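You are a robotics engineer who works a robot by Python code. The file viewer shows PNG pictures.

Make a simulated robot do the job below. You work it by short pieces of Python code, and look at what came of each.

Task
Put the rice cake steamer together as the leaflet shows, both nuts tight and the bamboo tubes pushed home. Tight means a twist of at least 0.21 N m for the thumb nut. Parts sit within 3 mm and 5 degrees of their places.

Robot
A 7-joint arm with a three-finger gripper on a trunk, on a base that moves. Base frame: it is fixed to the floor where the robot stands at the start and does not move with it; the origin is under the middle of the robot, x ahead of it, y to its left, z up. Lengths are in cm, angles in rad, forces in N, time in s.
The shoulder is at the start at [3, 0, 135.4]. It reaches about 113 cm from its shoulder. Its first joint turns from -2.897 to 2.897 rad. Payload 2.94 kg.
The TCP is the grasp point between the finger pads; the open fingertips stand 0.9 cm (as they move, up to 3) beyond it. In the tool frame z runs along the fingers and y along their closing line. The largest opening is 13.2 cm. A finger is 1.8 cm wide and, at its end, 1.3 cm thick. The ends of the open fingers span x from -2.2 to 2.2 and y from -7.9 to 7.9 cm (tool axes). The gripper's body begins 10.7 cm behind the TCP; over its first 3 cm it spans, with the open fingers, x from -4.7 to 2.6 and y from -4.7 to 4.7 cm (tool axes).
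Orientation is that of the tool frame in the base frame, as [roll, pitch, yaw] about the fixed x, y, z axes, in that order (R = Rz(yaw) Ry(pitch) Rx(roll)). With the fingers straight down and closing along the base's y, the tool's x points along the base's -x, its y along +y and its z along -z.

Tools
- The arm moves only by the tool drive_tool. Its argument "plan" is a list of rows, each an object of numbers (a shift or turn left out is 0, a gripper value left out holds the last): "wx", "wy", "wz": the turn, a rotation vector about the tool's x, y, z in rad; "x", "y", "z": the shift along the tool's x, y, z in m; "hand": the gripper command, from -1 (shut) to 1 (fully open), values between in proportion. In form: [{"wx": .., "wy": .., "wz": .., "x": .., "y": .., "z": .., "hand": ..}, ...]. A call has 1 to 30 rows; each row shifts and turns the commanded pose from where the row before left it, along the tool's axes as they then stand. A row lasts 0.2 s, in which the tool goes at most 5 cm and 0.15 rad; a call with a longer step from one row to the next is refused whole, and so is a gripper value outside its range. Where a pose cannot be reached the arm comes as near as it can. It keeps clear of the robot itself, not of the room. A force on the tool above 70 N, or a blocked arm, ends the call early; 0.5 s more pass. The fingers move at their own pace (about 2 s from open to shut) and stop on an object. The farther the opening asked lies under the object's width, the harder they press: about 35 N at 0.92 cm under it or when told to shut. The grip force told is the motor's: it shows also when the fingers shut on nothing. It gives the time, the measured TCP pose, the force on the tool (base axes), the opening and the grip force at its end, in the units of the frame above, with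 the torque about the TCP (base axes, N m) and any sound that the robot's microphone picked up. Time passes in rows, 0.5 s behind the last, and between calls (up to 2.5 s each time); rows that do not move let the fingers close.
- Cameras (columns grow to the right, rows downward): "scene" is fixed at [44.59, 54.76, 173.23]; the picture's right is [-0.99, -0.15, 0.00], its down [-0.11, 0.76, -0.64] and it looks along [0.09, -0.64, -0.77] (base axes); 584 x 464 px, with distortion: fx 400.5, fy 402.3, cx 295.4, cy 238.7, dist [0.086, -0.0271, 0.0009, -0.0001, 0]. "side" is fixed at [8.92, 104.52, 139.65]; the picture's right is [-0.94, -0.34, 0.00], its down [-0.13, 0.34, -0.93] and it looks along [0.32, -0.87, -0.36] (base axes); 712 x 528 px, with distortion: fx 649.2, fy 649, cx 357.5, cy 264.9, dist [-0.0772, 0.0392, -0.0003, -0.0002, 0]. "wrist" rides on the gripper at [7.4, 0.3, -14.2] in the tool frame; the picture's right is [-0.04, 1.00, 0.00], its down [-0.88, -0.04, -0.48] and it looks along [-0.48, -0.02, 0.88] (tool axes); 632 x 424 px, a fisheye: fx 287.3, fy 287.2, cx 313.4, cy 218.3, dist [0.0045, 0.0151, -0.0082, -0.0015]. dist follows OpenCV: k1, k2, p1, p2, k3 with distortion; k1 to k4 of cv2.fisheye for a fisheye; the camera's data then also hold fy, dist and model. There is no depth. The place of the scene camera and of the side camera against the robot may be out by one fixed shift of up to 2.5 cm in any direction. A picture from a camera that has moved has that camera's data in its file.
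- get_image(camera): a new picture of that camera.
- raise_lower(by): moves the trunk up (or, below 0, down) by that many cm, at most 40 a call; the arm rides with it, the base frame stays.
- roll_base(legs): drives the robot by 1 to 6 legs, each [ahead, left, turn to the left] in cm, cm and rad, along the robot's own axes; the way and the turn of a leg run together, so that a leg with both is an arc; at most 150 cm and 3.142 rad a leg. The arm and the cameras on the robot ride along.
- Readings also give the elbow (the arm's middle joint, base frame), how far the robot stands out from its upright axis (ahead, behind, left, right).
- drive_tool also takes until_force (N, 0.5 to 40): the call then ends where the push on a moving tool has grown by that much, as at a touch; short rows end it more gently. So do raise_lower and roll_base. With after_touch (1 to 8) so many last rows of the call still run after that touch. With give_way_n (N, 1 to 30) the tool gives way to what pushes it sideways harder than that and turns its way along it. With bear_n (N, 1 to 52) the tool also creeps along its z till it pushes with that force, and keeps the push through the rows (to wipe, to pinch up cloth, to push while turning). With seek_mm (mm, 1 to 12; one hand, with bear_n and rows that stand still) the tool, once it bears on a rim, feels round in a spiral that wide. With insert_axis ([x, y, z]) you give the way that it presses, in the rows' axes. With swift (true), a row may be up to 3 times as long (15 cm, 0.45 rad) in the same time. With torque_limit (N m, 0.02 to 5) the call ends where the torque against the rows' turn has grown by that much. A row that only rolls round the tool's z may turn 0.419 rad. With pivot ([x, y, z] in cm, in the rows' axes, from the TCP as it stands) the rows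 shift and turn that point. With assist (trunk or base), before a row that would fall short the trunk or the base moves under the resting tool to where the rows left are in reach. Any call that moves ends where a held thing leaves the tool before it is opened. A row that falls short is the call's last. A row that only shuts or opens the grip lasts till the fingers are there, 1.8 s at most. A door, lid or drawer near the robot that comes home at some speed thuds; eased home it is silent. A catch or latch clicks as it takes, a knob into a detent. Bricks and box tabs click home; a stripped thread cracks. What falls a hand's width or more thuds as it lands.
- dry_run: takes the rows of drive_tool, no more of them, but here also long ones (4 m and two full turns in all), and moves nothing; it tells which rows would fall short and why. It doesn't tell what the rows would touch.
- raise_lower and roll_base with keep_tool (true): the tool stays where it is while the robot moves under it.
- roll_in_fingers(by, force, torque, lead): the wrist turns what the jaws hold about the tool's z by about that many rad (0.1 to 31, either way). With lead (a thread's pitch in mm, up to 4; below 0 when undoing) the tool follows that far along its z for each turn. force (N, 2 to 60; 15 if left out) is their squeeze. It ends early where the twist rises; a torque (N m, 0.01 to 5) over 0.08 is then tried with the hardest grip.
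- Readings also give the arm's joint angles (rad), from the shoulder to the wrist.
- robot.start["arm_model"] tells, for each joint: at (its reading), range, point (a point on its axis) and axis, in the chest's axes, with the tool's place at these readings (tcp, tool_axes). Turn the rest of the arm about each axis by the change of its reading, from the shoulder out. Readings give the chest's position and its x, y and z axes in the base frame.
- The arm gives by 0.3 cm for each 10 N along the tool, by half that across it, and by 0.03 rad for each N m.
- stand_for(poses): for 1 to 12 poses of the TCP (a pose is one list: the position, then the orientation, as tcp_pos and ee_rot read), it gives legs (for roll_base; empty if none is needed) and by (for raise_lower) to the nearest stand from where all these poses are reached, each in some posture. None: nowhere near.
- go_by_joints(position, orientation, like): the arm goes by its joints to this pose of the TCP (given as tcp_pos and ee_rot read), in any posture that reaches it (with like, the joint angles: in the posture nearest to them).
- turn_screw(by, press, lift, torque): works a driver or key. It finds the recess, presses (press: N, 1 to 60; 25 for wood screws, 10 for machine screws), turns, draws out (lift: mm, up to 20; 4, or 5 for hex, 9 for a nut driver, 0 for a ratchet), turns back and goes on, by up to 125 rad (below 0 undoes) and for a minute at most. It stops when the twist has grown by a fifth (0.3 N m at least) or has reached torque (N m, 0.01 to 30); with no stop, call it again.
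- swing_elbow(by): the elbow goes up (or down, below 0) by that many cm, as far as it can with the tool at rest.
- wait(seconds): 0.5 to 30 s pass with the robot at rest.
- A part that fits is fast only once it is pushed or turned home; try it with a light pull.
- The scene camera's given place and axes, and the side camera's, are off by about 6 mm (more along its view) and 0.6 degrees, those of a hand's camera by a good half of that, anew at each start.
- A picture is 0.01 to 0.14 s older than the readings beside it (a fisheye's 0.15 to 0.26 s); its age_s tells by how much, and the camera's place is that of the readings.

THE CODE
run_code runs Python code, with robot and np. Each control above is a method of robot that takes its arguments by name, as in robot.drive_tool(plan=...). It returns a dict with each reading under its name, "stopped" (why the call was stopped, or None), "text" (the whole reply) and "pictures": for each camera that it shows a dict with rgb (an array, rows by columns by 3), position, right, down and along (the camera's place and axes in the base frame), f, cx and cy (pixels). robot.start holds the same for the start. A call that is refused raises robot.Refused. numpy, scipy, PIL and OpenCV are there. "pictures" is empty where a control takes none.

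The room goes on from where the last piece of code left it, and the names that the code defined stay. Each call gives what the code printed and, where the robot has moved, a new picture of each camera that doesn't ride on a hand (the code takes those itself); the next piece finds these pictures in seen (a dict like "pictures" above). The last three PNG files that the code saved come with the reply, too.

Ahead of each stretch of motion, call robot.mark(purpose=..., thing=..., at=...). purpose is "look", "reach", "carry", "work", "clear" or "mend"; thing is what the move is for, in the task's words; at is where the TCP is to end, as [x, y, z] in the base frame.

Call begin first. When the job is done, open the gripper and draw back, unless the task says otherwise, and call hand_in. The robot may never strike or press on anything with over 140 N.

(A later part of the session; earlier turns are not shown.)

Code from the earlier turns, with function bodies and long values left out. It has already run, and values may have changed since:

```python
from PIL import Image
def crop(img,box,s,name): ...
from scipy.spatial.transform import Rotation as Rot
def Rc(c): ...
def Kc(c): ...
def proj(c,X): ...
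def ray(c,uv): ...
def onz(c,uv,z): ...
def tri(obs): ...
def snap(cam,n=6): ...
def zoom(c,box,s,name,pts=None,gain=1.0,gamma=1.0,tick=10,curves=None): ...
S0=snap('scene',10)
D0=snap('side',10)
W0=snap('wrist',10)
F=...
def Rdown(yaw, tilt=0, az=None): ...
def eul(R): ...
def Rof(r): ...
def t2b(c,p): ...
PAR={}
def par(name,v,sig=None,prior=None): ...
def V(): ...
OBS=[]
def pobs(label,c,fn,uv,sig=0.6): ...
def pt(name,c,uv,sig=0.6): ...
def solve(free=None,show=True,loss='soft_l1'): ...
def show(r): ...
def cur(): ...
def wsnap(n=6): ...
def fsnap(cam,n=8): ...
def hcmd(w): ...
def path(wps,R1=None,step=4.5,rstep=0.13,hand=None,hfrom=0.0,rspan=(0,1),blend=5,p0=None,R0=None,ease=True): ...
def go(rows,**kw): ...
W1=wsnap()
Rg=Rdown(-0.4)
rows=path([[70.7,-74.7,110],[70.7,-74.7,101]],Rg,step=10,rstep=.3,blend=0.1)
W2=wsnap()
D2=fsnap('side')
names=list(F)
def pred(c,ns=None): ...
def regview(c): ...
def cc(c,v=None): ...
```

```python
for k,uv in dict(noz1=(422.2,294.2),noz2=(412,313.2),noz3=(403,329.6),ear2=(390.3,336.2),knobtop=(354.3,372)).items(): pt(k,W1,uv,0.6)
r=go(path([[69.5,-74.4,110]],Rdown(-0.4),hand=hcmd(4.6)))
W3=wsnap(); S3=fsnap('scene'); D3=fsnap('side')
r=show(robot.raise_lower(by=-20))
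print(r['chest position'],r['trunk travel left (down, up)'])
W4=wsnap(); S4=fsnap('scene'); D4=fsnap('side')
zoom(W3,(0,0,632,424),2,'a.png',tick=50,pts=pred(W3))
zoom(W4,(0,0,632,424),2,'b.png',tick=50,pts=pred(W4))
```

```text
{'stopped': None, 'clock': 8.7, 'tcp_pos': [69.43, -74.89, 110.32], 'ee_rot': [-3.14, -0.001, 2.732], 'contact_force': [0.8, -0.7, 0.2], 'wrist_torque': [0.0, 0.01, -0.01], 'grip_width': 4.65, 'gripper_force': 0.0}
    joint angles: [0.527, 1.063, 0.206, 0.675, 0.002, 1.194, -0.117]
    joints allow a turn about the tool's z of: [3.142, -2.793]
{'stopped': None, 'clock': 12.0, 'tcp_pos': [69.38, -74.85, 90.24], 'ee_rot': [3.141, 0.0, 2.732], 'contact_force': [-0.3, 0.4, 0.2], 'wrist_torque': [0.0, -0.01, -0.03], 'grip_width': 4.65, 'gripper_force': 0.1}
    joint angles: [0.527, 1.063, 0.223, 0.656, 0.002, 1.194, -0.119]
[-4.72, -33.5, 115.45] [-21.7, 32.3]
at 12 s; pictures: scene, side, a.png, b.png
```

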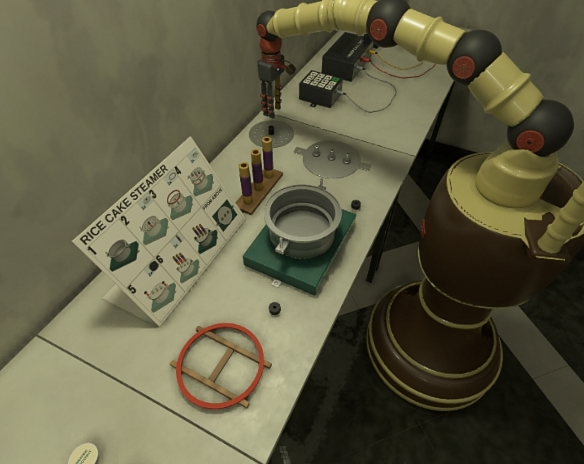

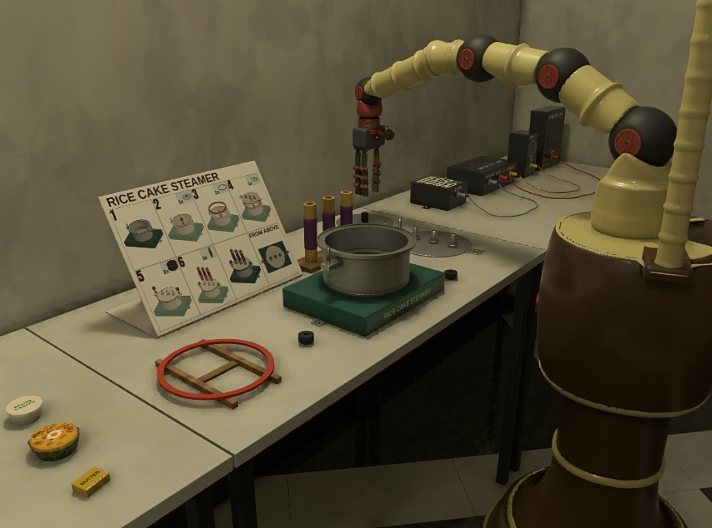

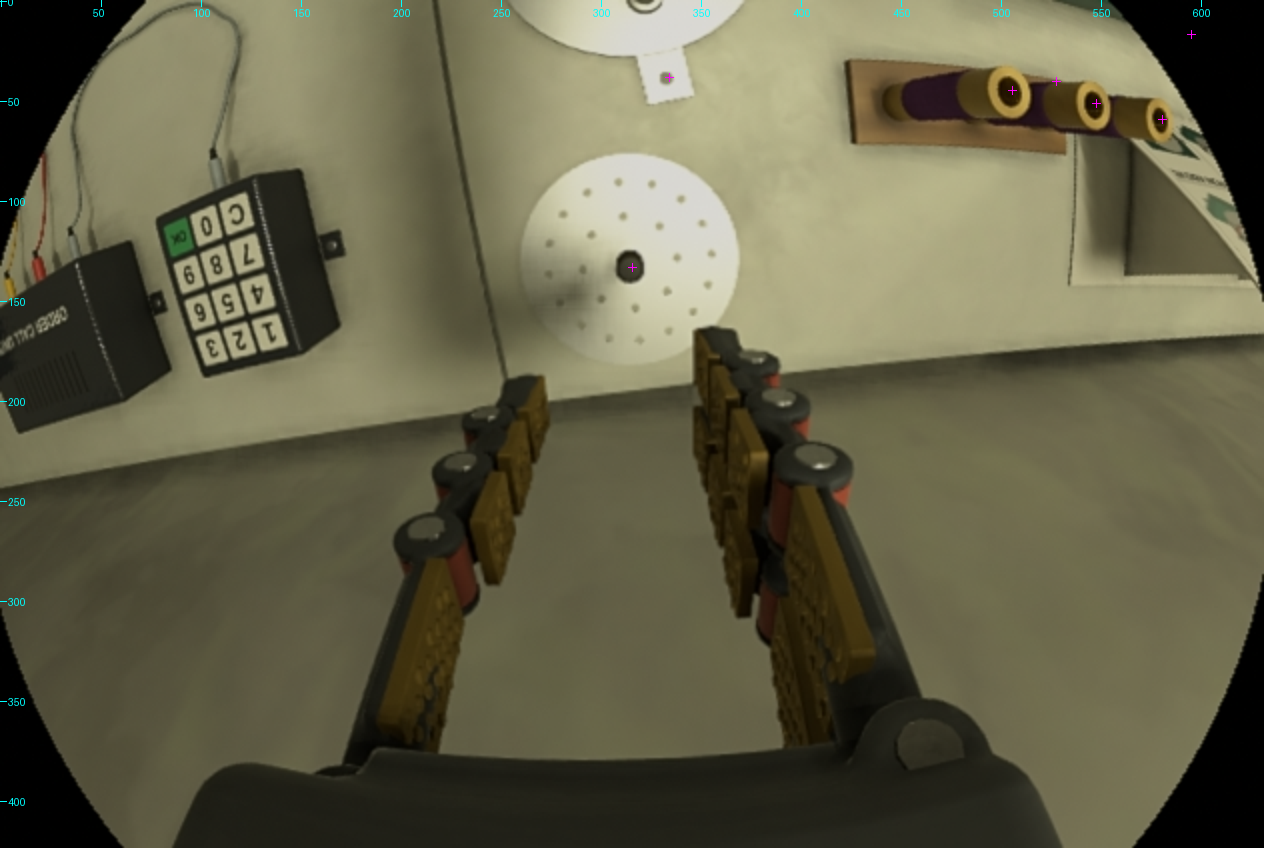

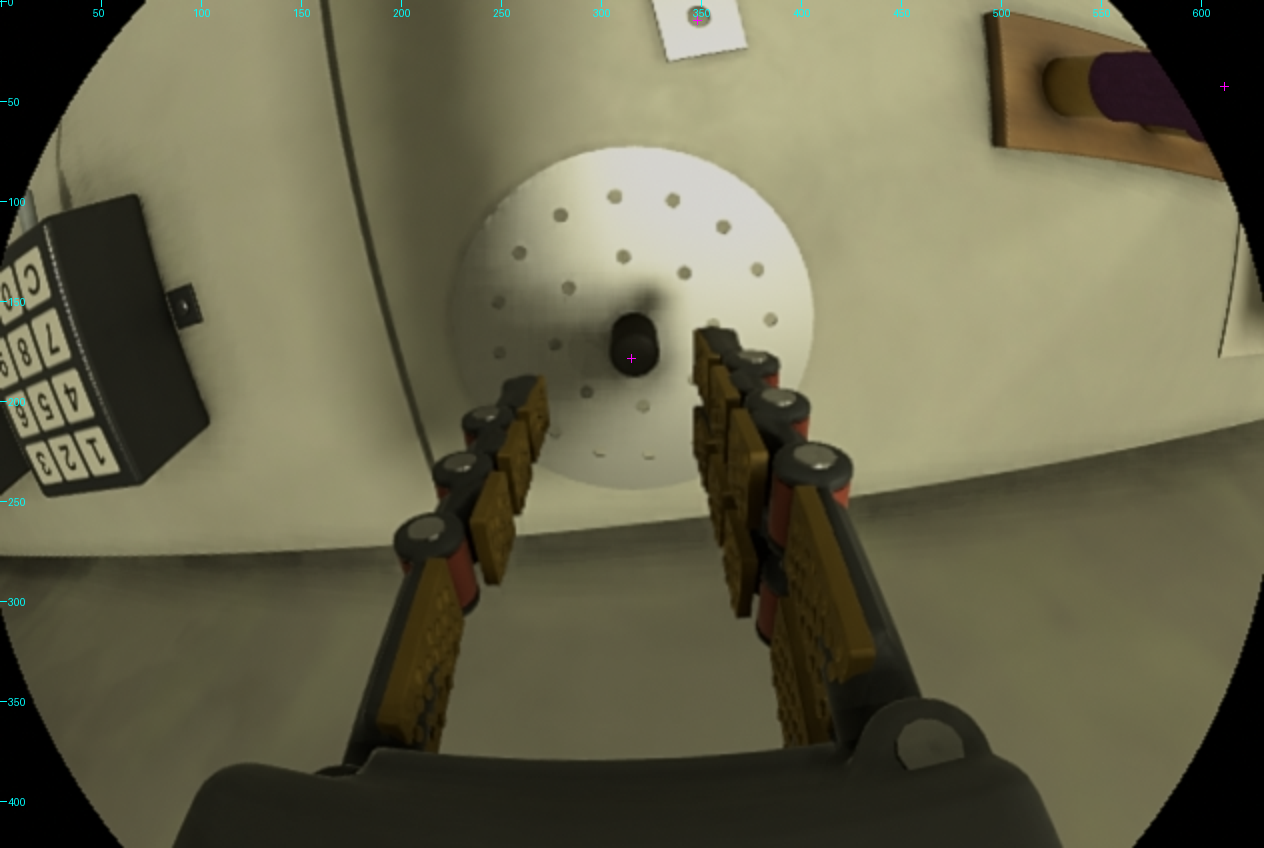

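```python
from scipy.ndimage import map_coordinates, gaussian_filter
for c in (W3,W4): regview(c)
def circ(cx,cy,z,r,a): 
    a=np.asarray(a,float); return np.stack([cx+r*np.cos(a),cy+r*np.sin(a),np.full(a.shape,z)],1)
def chan(c,kind):
    im=c['rgb'].astype(float)
    if kind=='blue': return im[...,2]-0.8*im[...,1]   # steel against the yellowish table
    if kind=='red': return im[...,0]-im[...,1]
    if kind=='rgb': return im
    return im.mean(2)
def edges(c,fn,angs,w=3.0,kind='gray',sign=0,thr=2.0):
    C=cc(c); v=V(); p=proj(C,fn(v,angs)); q=proj(C,fn(v,angs+1e-3)); t=q-p; t/=np.linalg.norm(t,axis=1)[:,None]; n=np.stack([t[:,1],-t[:,0]],1)
    ctr=proj(C,fn(v,np.linspace(0,2*np.pi,24,endpoint=False)).mean(0))[0]
    n*=np.sign(np.sum(((p-ctr)*n)))
    im=chan(c,kind); s=np.arange(-w,w+.01,.1); A=[];U=[];N=[]
    H,Wd=im.shape[:2]
    for a,pi,ni,ti in zip(angs,p,n,t):
        if not(w+2<pi[0]<Wd-w-2 and w+2<pi[1]<H-w-2): continue
        pts_=pi[None,None]+s[:,None,None]*ni+np.array([-1,0,1.])[None,:,None]*ti
        if im.ndim==3: prof=np.stack([map_coordinates(im[...,k],[pts_[...,1],pts_[...,0]],order=3,prefilter=False).mean(1) for k in range(3)],1); g=np.linalg.norm(np.gradient(prof,.1,axis=0),axis=1)
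        else:
            prof=map_coordinates(im,[pts_[...,1],pts_[...,0]],order=3,prefilter=False).mean(1); g=np.gradient(prof,.1); g=np.abs(g) if sign==0 else g*sign
        i=np.argmax(g)
        if 0<i<len(s)-1 and g[i]>thr: A.append(a);U.append(pi+s[i]*ni);N.append(ni)
    return np.array(A),np.array(U),np.array(N)
def eobs(label,c,fn,angs,sig=0.8,**kw):
    global OBS
    A,U,N=edges(c,fn,np.array(angs,float),**kw)
    OBS[:]=[o for o in OBS if not(o[0]==label and o[1] is c)]
    if len(A)<3: return np.zeros((0,2))
    def res(C,v):
        return np.sum((proj(C,fn(v,A))-U)*N,1)
    OBS.append((label,c,res,sig)); return U
def blob(c,uv,r=4,dark=True):
    im=c['rgb'].astype(float).mean(2); u,v_=uv
    for _ in range(4):
        x0,y0=int(round(u)),int(round(v_)); R=int(r+2)
        Y,X=np.mgrid[y0-R:y0+R+1,x0-R:x0+R+1]; p=im[np.clip(Y,0,im.shape[0]-1),np.clip(X,0,im.shape[1]-1)]; d=np.hypot(X-u,Y-v_)
        bg=np.median(p[(d>r)&(d<r+1.6)]); w=np.clip((bg-p) if dark else (p-bg),0,None)*(d<=r); w=np.clip(w-0.25*w.max(),0,None); w=np.minimum(w,0.6*w.max())
        u,v_=(w*X).sum()/w.sum(),(w*Y).sum()/w.sum()
    return np.array([u,v_])
AA=np.linspace(0,2*np.pi,48,endpoint=False)
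par('plate',[70.55,-74.7,78.1,8.5]); fplate=lambda v,a:circ(*v['plate'],a)
for k,uv in dict(ear2=blob(W3,(332.3,38.5),4),tube1=blob(W3,(505,45.5),8),tube2=blob(W3,(547,52),7)).items(): pt(k,W3,uv,0.5); print(k,uv)
pt('ear2',W4,blob(W4,(348.5,7.5),7),0.7)
h3=[(308.5,90.5),(325.5,91.8),(293,95.5),(340,99),(311,107.5),(329,112.5),(350.5,111.5),(281,106.5),(355.3,126.5)]
h4=[(307,98),(336,100),(280,107),(361.5,113),(311.5,128),(342,136),(378.5,134.5),(259.3,126),(384.7,159.5)]
for i,(a,b) in enumerate(zip(h3,h4)):
    a=blob(W3,a,3.2);b=blob(W4,b,5); par(f'h{i}',onz(cc(W4),b,78.1)[:2])
    for c,uv in((W3,a),(W4,b)): pobs(f'h{i}',c,lambda v,i=i:np.r_[v[f'h{i}'],v['plate'][2]-0.05],uv,0.4)
solve(show=['plate'])
Us={}
for c in (W0,W1,W2,W3,W4,S0):
    Us[id(c)]=eobs('plate',c,fplate,AA,kind='blue',sign=-1,w=4,thr=1.0,sig=1.0); print(len(Us[id(c)]))
solve(show=['plate','knobtop','wrist_p','wrist_w'])
zoom(W4,(210,60,420,260),5,'a.png',pts=Us[id(W4)],curves=[proj(cc(W4),fplate(V(),np.linspace(0,6.28,100)))],gain=1.2)
zoom(W3,(250,65,380,195),8,'b.png',pts=Us[id(W3)],curves=[proj(cc(W3),fplate(V(),np.linspace(0,6.28,100)))],gain=1.1)
```

```text
ear2 [332.57014346  38.63039155]
tube1 [504.20399601  45.48898396]
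tube2 [546.36559011  52.1753623 ]
plate      [ 70.55 -74.7   77.85   8.5 ] +- [50.   50.    0.39 50.  ]
cost 28.7 n 331 bad []
45
46
46
48
33
39
wrist_p    [ 0.13 -0.37  0.45] +- [0.05 0.06 0.1 ]
wrist_w    [0.0012 0.0032 0.008 ] +- [0.0016 0.002  0.0017]
knobtop    [ 70.42 -74.65  81.06] +- [0.16 0.1  0.2 ]
plate      [ 70.41 -74.61  78.4    8.59] +- [0.09 0.08 0.15 0.03]
cost 198.1 n 588 bad []
at 12 s; pictures: a.png, b.png
```

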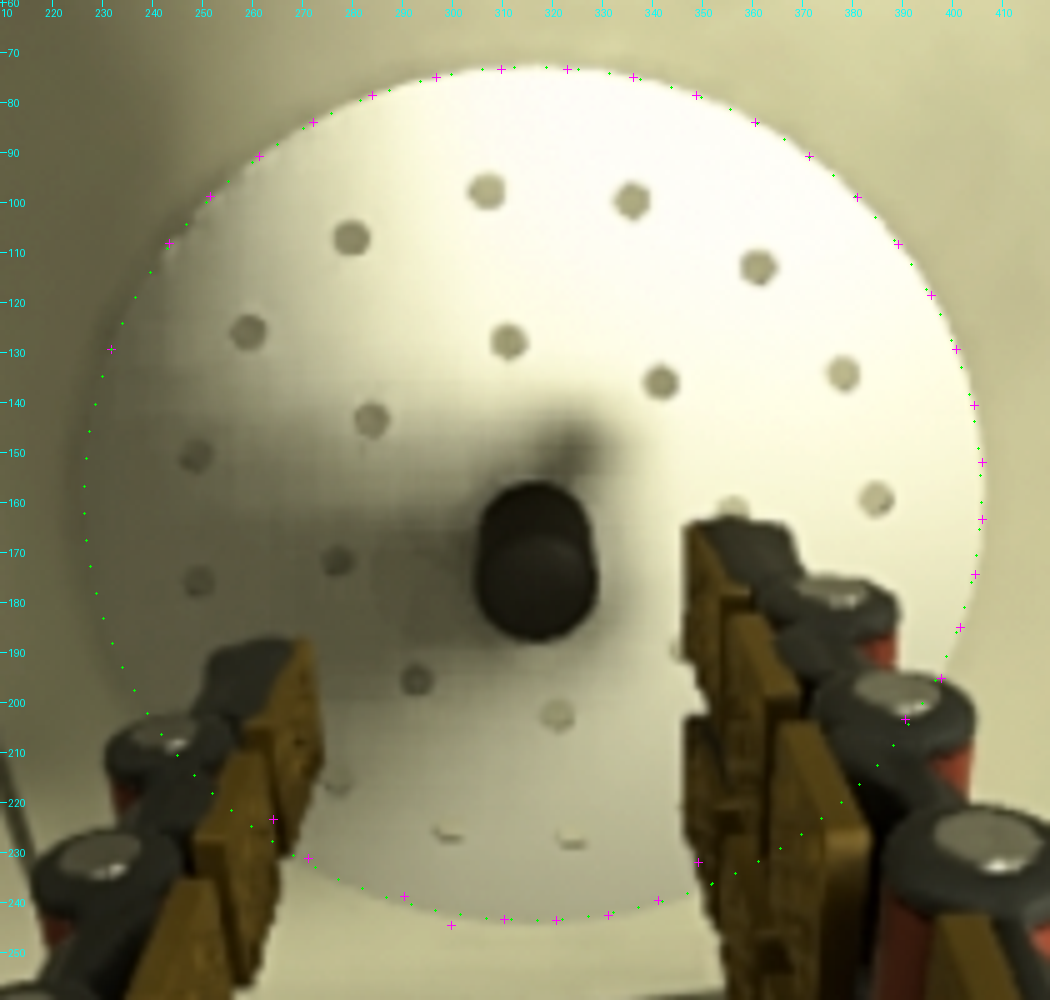

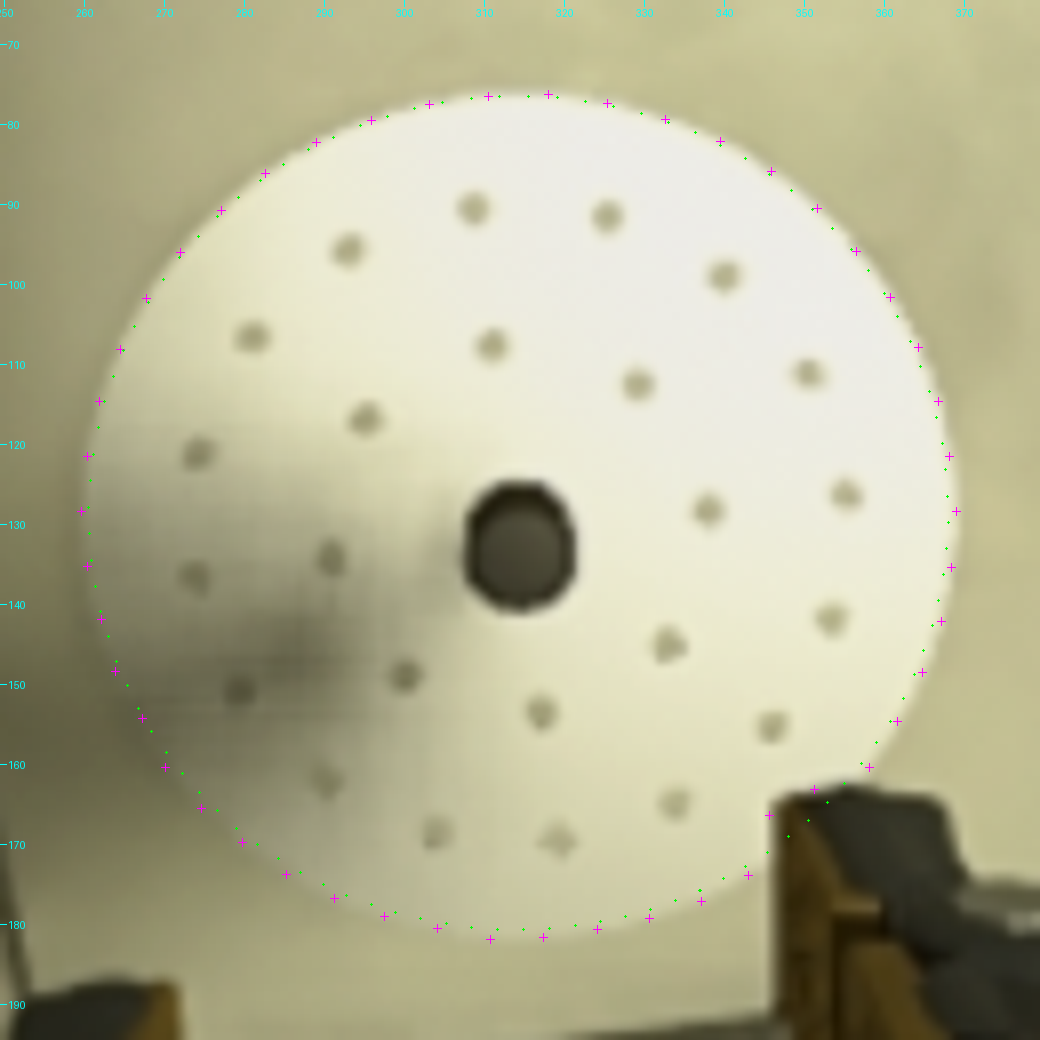

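```python
OBS[:]=[(o[0],o[1],o[2],2.5) if o[0]=='plate' else o for o in OBS]
par('tip46',2.98,0.1)
for (x,y),uv in zip([(-.9,-1),(.9,-1),(2.2,1),(.4,1),(-.4,1),(-2.2,1)],[(274.3,212),(271.3,187.3),(346,164.8),(346.3,191.5),(346,203),(346.3,226)]):
    pobs('pad46',W4,lambda v,x=x,y=y:t2b(W4,[x,y*2.32,v['tip46'][0]]),uv,1.0)
pt('knobtop',W3,(314.6,134.3),0.5); pt('knobtop',W4,(316.8,177),0.7)
solve(show=['plate','knobtop','wrist_p','wrist_w','tip46','screwR','ear1','ear2'])
px,py=V()['plate'][:2]
r=go(path([[px,py,86],[px,py,81.65]],Rdown(-0.4),step=2.2,blend=2))
W5=wsnap(); zoom(W5,(160,60,470,330),4,'a.png',pts=pred(W5,['knobtop']),gain=1.5)
```

```text
wrist_p    [ 0.14 -0.36  0.48] +- [0.05 0.06 0.09]
wrist_w    [0.0042 0.0022 0.0075] +- [0.0017 0.0017 0.0017]
knobtop    [ 70.47 -74.72  80.74] +- [0.08 0.06 0.19]
ear1       [ 33.79 -60.27  78.15] +- [0.08 0.08 0.16]
ear2       [ 58.39 -65.71  78.04] +- [0.07 0.07 0.17]
screwR     [ 46.53 -37.28  78.04] +- [0.17 0.17 0.27]
plate      [ 70.36 -74.65  78.13   8.62] +- [0.08 0.07 0.17 0.05]
tip46      [2.93] +- [0.09]
cost 65.2 n 605 bad []
{'stopped': None, 'clock': 13.6, 'tcp_pos': [70.37, -74.46, 81.56], 'ee_rot': [3.14, -0.003, 2.744], 'contact_force': [0.4, 0.7, -0.2], 'wrist_torque': [-0.02, -0.01, -0.01], 'grip_width': 4.65, 'gripper_force': 0.1}
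    joint angles: [0.517, 1.222, 0.206, 0.569, 0.002, 1.141, -0.117]
    joints allow a turn about the tool's z of: [3.142, -2.793]
at 14 s; pictures: scene, side, a.png
```

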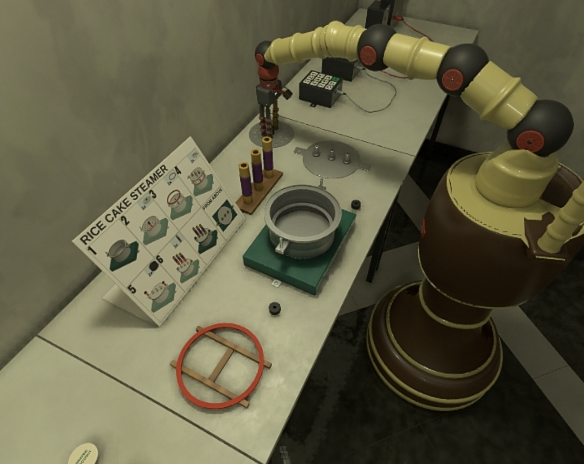

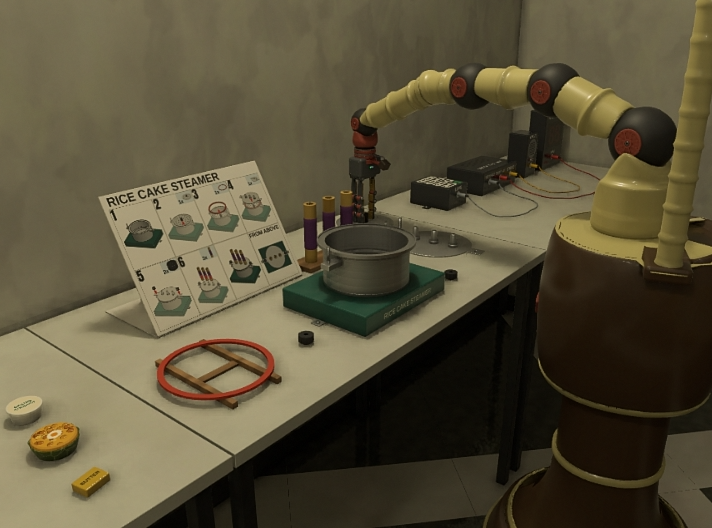

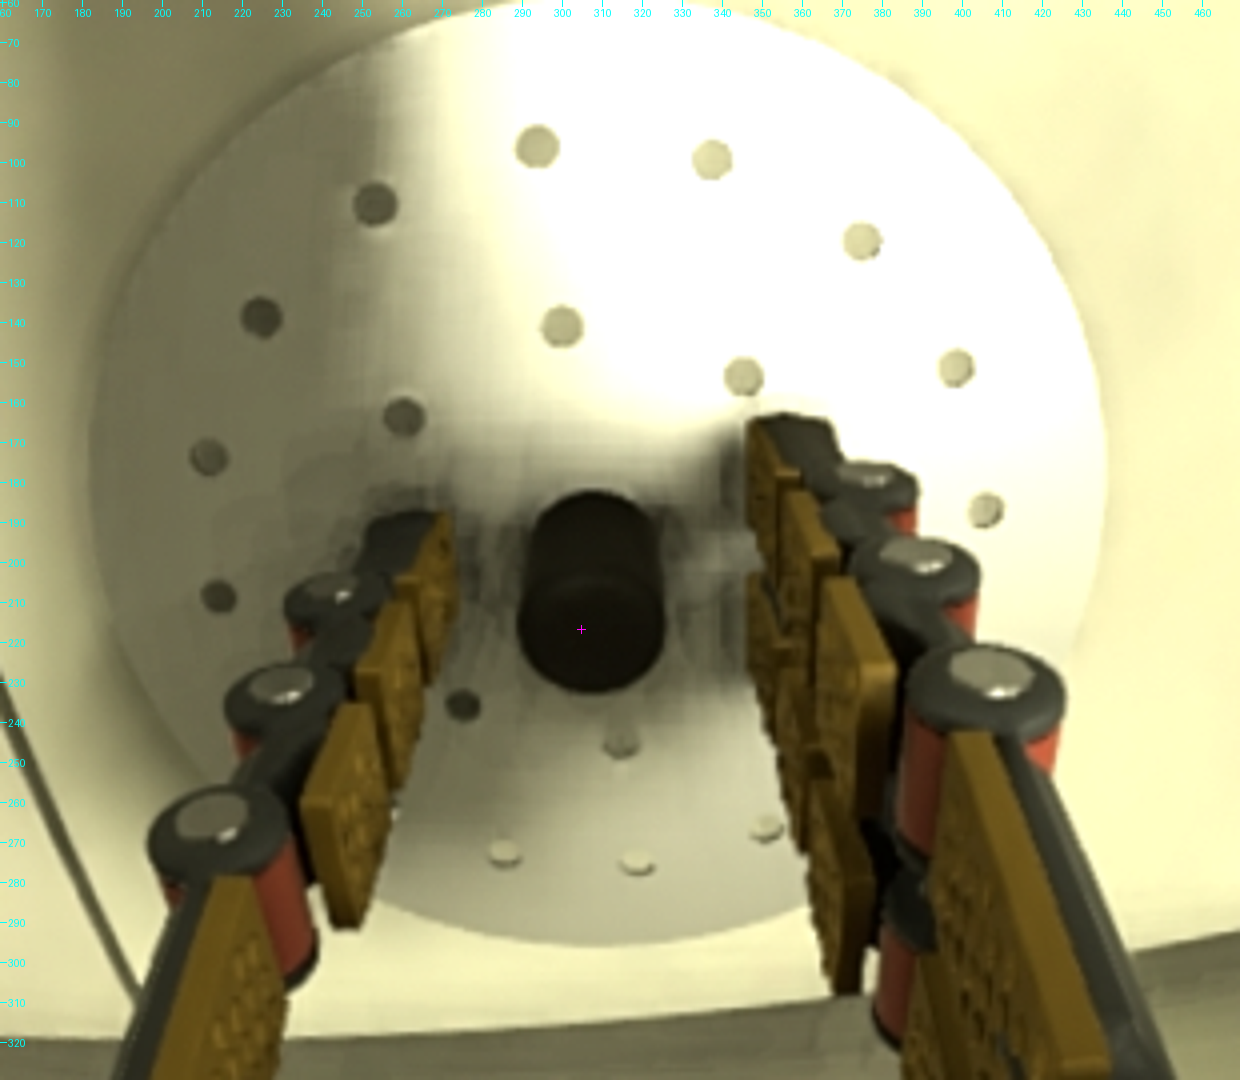

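```python
regview(W5)
h5=[(293.7,96),(337.3,99.3),(253.3,110.5),(375,119.8),(300,141),(345.5,153.5),(398.5,151.3),(224.7,138.7),(405.8,187)]
for i,a in enumerate(h5):
    a=blob(W5,a,6.5); pobs(f'h{i}',W5,lambda v,i=i:np.r_[v[f'h{i}'],v['plate'][2]-0.05],a,0.4)
pt('knobtop',W5,(307,215.5),0.7)
solve(show=['plate','knobtop','wrist_p','wrist_w','tip46','screwR','ear1','ear2'])
par('pot',[51.75,-22.15]); par('rim',[91.5,9.0,10.6,91.8]); par('ledge',[86.5,8.0])
fin=lambda v,a:circ(*v['pot'],v['rim'][0],v['rim'][1],a)
fout=lambda v,a:circ(*v['pot'],v['rim'][3],v['rim'][2],a)
fled=lambda v,a:circ(*v['pot'],v['ledge'][0],v['ledge'][1],a)
def cobs(label,c,fn,uvs,sig=0.6):
    uvs=np.array(uvs,float); a=np.linspace(0,2*np.pi,721); p=proj(cc(c),fn(V(),a))
    A=np.array([a[np.argmin(np.linalg.norm(p-u,axis=1))] for u in uvs])
    def res(C,v):
        p=proj(C,fn(v,A)); t=proj(C,fn(v,A+1e-3))-p; t/=np.linalg.norm(t,axis=1)[:,None]
        return (p-uvs)[:,0]*t[:,1]-(p-uvs)[:,1]*t[:,0]
    OBS[:]=[o for o in OBS if not(o[0]==label and o[1] is c)]; OBS.append((label,c,res,sig))
for _ in range(2):
    cobs('fin',S0,fin,[(302,188.7),(269.4,210),(334.4,212),(300,236.2)])
    cobs('fout',S0,fout,[(302,184),(263.8,212),(341,212)])
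    cobs('fin',D0,fin,[(365,226.2),(324.5,239.5),(407.5,239.5),(365,253.5)])
    cobs('fout',D0,fout,[(365,223),(316.8,239),(415.6,239.5)])
    cobs('fled',S0,fled,[(302,205),(280,214.8),(325,215.3)],1.0)
    solve(free=['pot','rim','ledge'])
a_=np.linspace(0,6.28,90)
def potcurves(c): return [proj(cc(c),f(V(),a_)) for f in(fin,fout,fled)]
zoom(S0,(255,170,350,265),11,'a.png',curves=potcurves(S0),gain=1.3)
zoom(D0,(310,210,425,275),11,'b.png',curves=potcurves(D0),gain=1.7)
zoom(W2,(540,85,632,215),8,'c.png',curves=potcurves(W2),gain=1.5)
```

```text
wrist_p    [ 0.07 -0.36  0.48] +- [0.04 0.05 0.09]
wrist_w    [0.0051 0.004  0.0083] +- [0.0014 0.0016 0.0017]
knobtop    [ 70.49 -74.7   80.59] +- [0.08 0.05 0.17]
ear1       [ 33.76 -60.21  78.11] +- [0.08 0.08 0.16]
ear2       [ 58.41 -65.66  77.94] +- [0.07 0.06 0.16]
screwR     [ 46.49 -37.21  78.05] +- [0.17 0.16 0.27]
plate      [ 70.43 -74.62  77.96   8.66] +- [0.08 0.06 0.15 0.04]
tip46      [2.92] +- [0.09]
cost 72.8 n 631 bad [('pad75', 'W2', 1.69)]
pot        [ 51.61 -21.82] +- [0.07 0.21]
rim        [91.86  9.   10.69 92.07] +- [0.14 0.07 0.08 0.18]
ledge      [86.8   7.33] +- [1.02 0.65]
cost 53.1 n 514 bad [('pad75', 'W2', 1.69)]
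pot        [ 51.61 -21.82] +- [0.07 0.21]
rim        [91.86  9.01 10.7  92.07] +- [0.14 0.07 0.08 0.17]
ledge      [86.82  7.32] +- [0.99 0.62]
cost 53.1 n 514 bad [('pad75', 'W2', 1.69)]
at 14 s; pictures: a.png, b.png, c.png
```

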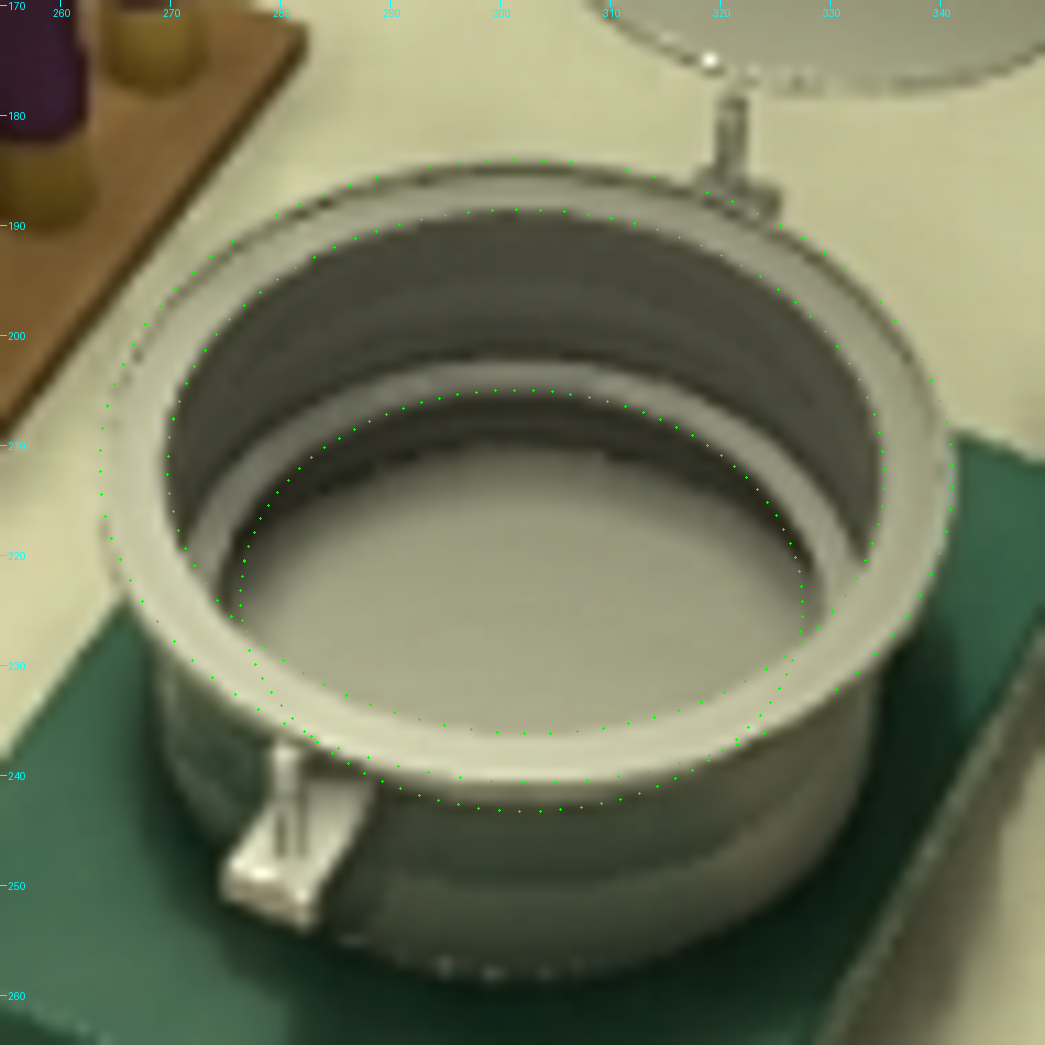

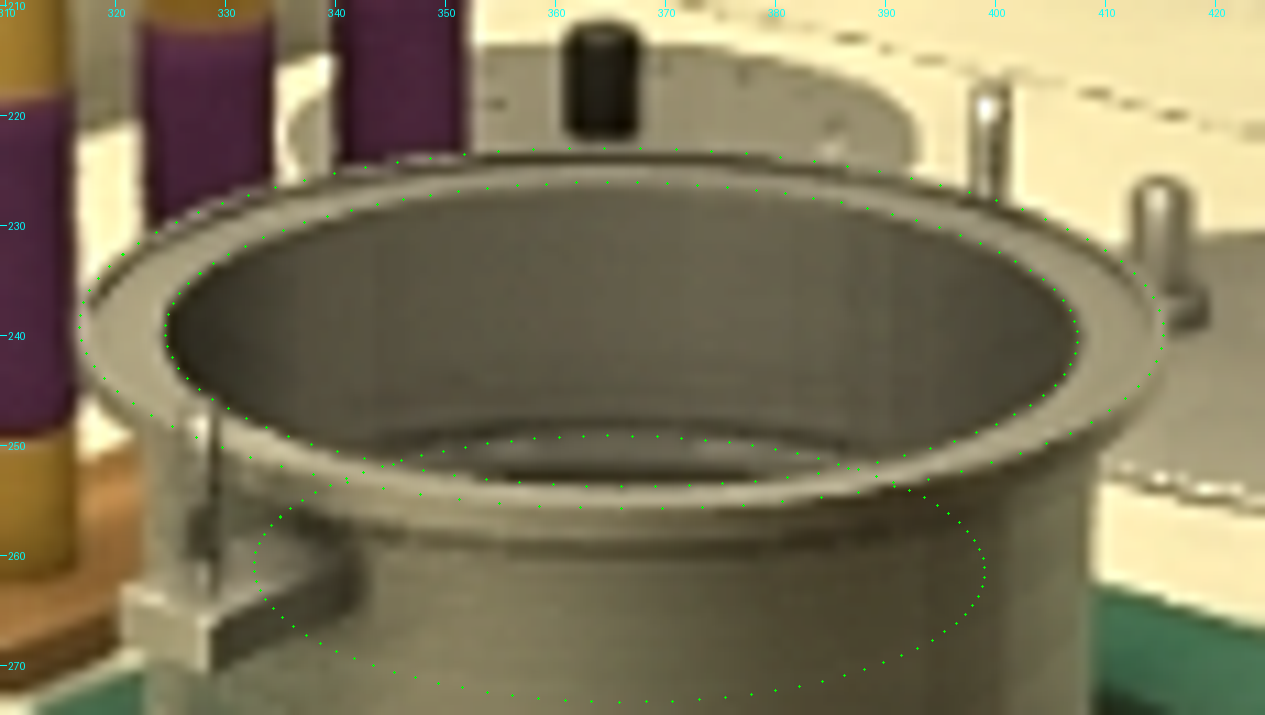

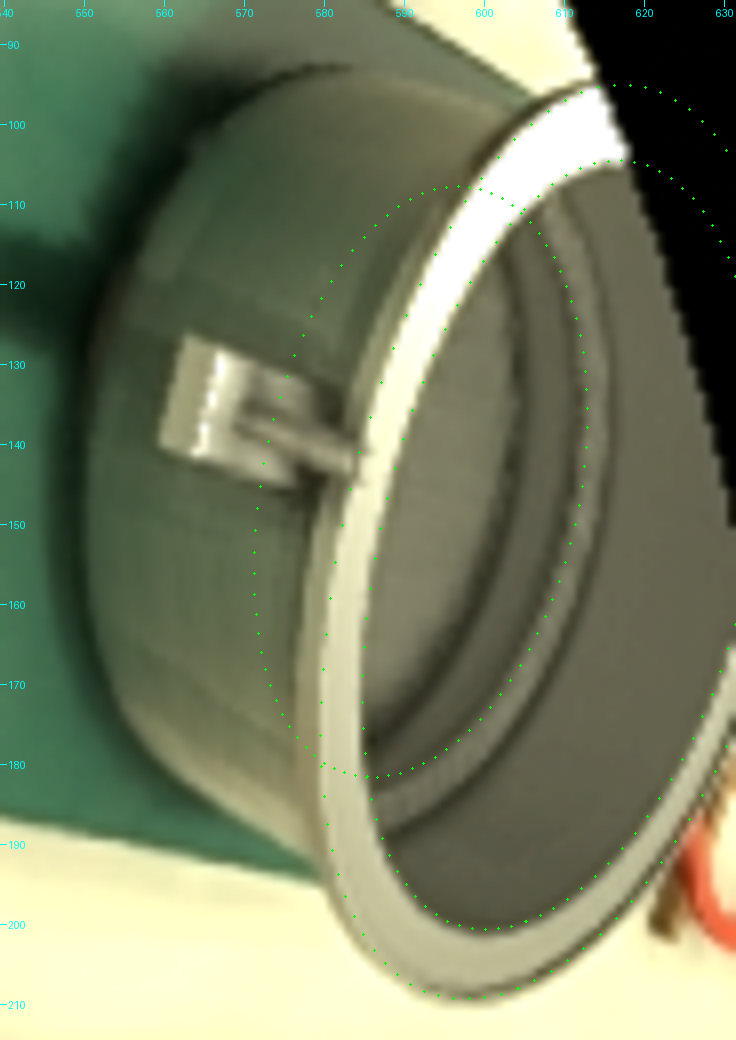

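```python
cobs('fled',D0,fled,[(365,252.2)],0.7)
r=go([dict(hand=-1.0),dict()])
robot.mark(purpose='carry',thing='steamer plate',at=[51.6,-21.85,89.4])
W6=wsnap()
rows=path([[69,-73.6,92],[61,-60,101.5],[55,-36,101.5]],Rdown(-0.33),step=4.2,blend=6)
r=go(rows)
W7=wsnap(); S7=fsnap('scene'); D7=fsnap('side')
zoom(W6,(160,40,470,330),3,'a.png',gain=1.3)
zoom(W7,(0,0,632,424),2,'b.png',tick=50,curves=potcurves(W7),pts=pred(W7))
```

```text
{'stopped': None, 'clock': 15.8, 'tcp_pos': [70.37, -74.46, 81.59], 'ee_rot': [-3.136, -0.003, 2.742], 'contact_force': [0.5, -0.9, 0.7], 'wrist_torque': [0.0, 0.0, -0.01], 'grip_width': 2.1, 'gripper_force': 35.0}
    mean force: [0.26, -0.3, -0.01]
    joint angles: [0.515, 1.218, 0.208, 0.572, -0.003, 1.138, -0.113]
    joints allow a turn about the tool's z of: [3.142, -2.793]
{'stopped': 'stopped in row 9: the held thing left the tool; the commanded pose is now the measured one', 'clock': 17.9, 'tcp_pos': [63.07, -64.0, 98.72], 'ee_rot': [3.139, 0.01, 2.775], 'contact_force': [-0.3, -0.6, -0.6], 'wrist_torque': [0.09, 0.02, 0.01], 'grip_width': 0.0, 'gripper_force': 29.2}
    joint angles: [0.44, 0.576, 0.414, 1.101, 0.005, 1.031, -0.075]
    joints allow a turn about the tool's z of: [2.967, -2.793]
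    heard: thud
    stopped in row 9: the held thing left the tool; the commanded pose is now the measured one
at 18 s; pictures: scene, side, a.png, b.png
```

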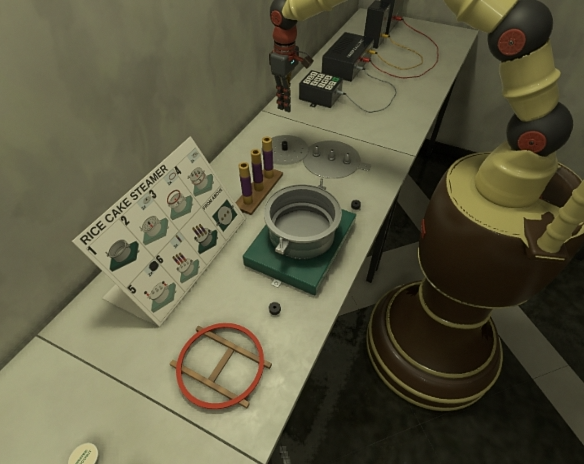

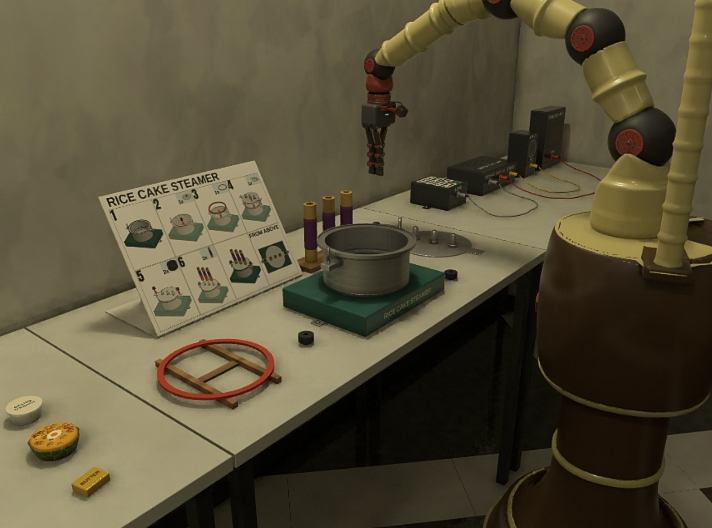

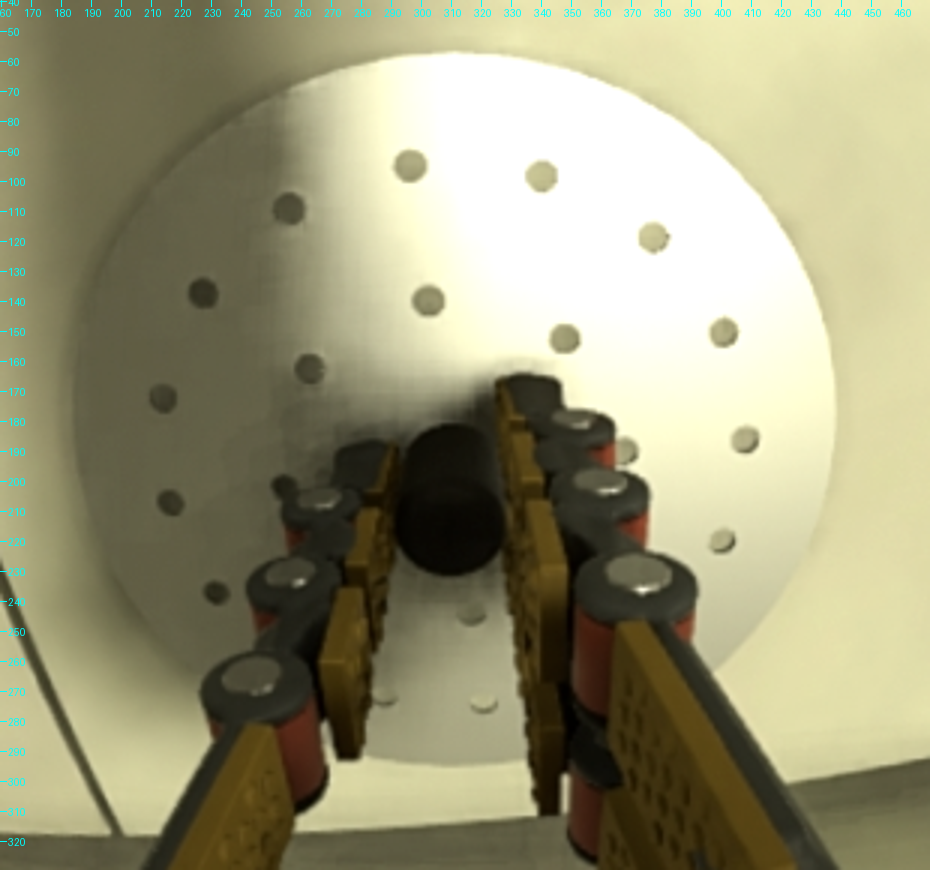

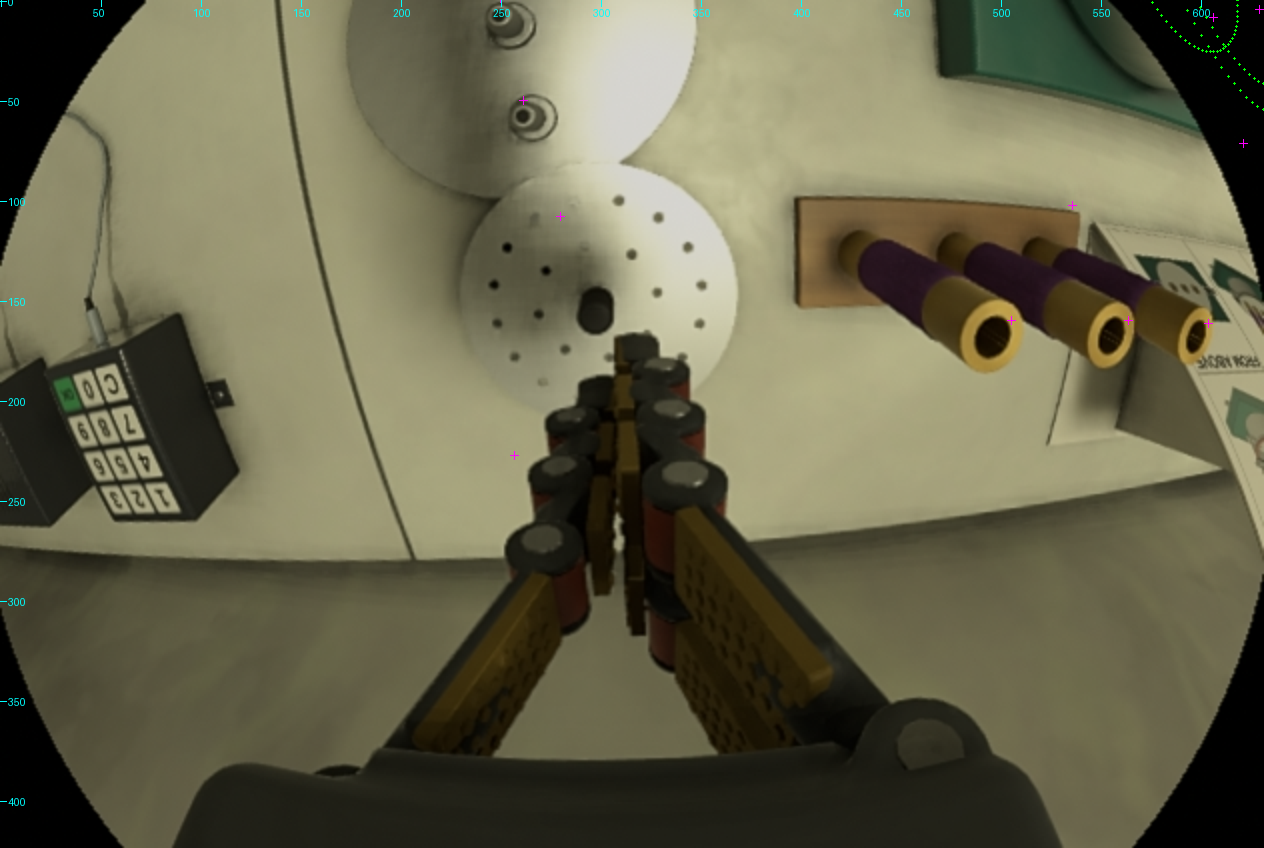

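```python
W7b=wsnap(); S7=fsnap('scene'); D7=fsnap('side')
print(W7['position'],W7b['position'],W7['age_s'],W7b['age_s'])
zoom(W7b,(150,0,632,300),3,'a.png',tick=20,pts=pred(W7b),gain=1.2)
zoom(W6,(240,150,400,330),7,'b.png',gain=2.2,gamma=.7)
a=np.concatenate([S0['rgb'][110:220,225:380],S7['rgb'][110:220,225:380]],0)
Image.fromarray(a).resize((155*6,220*6),Image.BICUBIC).save('c.png')
for q in rows: print({k:round(x,3) for k,x in q.items()})
```

```text
[ 56.26 -60.9  112.84] [ 56.26 -60.9  112.84] 0.228 0.228
{'x': 0.002, 'y': 0.0, 'z': -0.014, 'wx': -0.0, 'wy': -0.0, 'wz': -0.002}
{'x': 0.004, 'y': 0.001, 'z': -0.028, 'wx': -0.0, 'wy': -0.0, 'wz': -0.004}
{'x': 0.01, 'y': 0.004, 'z': -0.039, 'wx': -0.0, 'wy': -0.0, 'wz': -0.005}
{'x': 0.019, 'y': 0.012, 'z': -0.033, 'wx': -0.0, 'wy': -0.0, 'wz': -0.005}
{'x': 0.026, 'y': 0.019, 'z': -0.024, 'wx': -0.0, 'wy': -0.0, 'wz': -0.005}
{'x': 0.027, 'y': 0.021, 'z': -0.021, 'wx': -0.0, 'wy': -0.0, 'wz': -0.005}
{'x': 0.027, 'y': 0.022, 'z': -0.02, 'wx': -0.0, 'wy': -0.0, 'wz': -0.005}
{'x': 0.027, 'y': 0.027, 'z': -0.014, 'wx': -0.0, 'wy': -0.0, 'wz': -0.005}
{'x': 0.025, 'y': 0.031, 'z': -0.006, 'wx': -0.0, 'wy': -0.0, 'wz': -0.005}
{'x': 0.023, 'y': 0.033, 'z': -0.001, 'wx': -0.0, 'wy': -0.0, 'wz': -0.005}
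{'x': 0.023, 'y': 0.033, 'z': -0.0, 'wx': -0.0, 'wy': -0.0, 'wz': -0.005}
{'x': 0.022, 'y': 0.033, 'z': -0.0, 'wx': -0.0, 'wy': -0.0, 'wz': -0.005}
{'x': 0.022, 'y': 0.034, 'z': -0.0, 'wx': -0.0, 'wy': -0.0, 'wz': -0.005}
{'x': 0.015, 'y': 0.024, 'z': -0.0, 'wx': -0.0, 'wy': -0.0, 'wz': -0.004}
{'x': 0.007, 'y': 0.01, 'z': -0.0, 'wx': -0.0, 'wy': -0.0, 'wz': -0.002}
at 18 s; pictures: a.png, b.png, c.png
```

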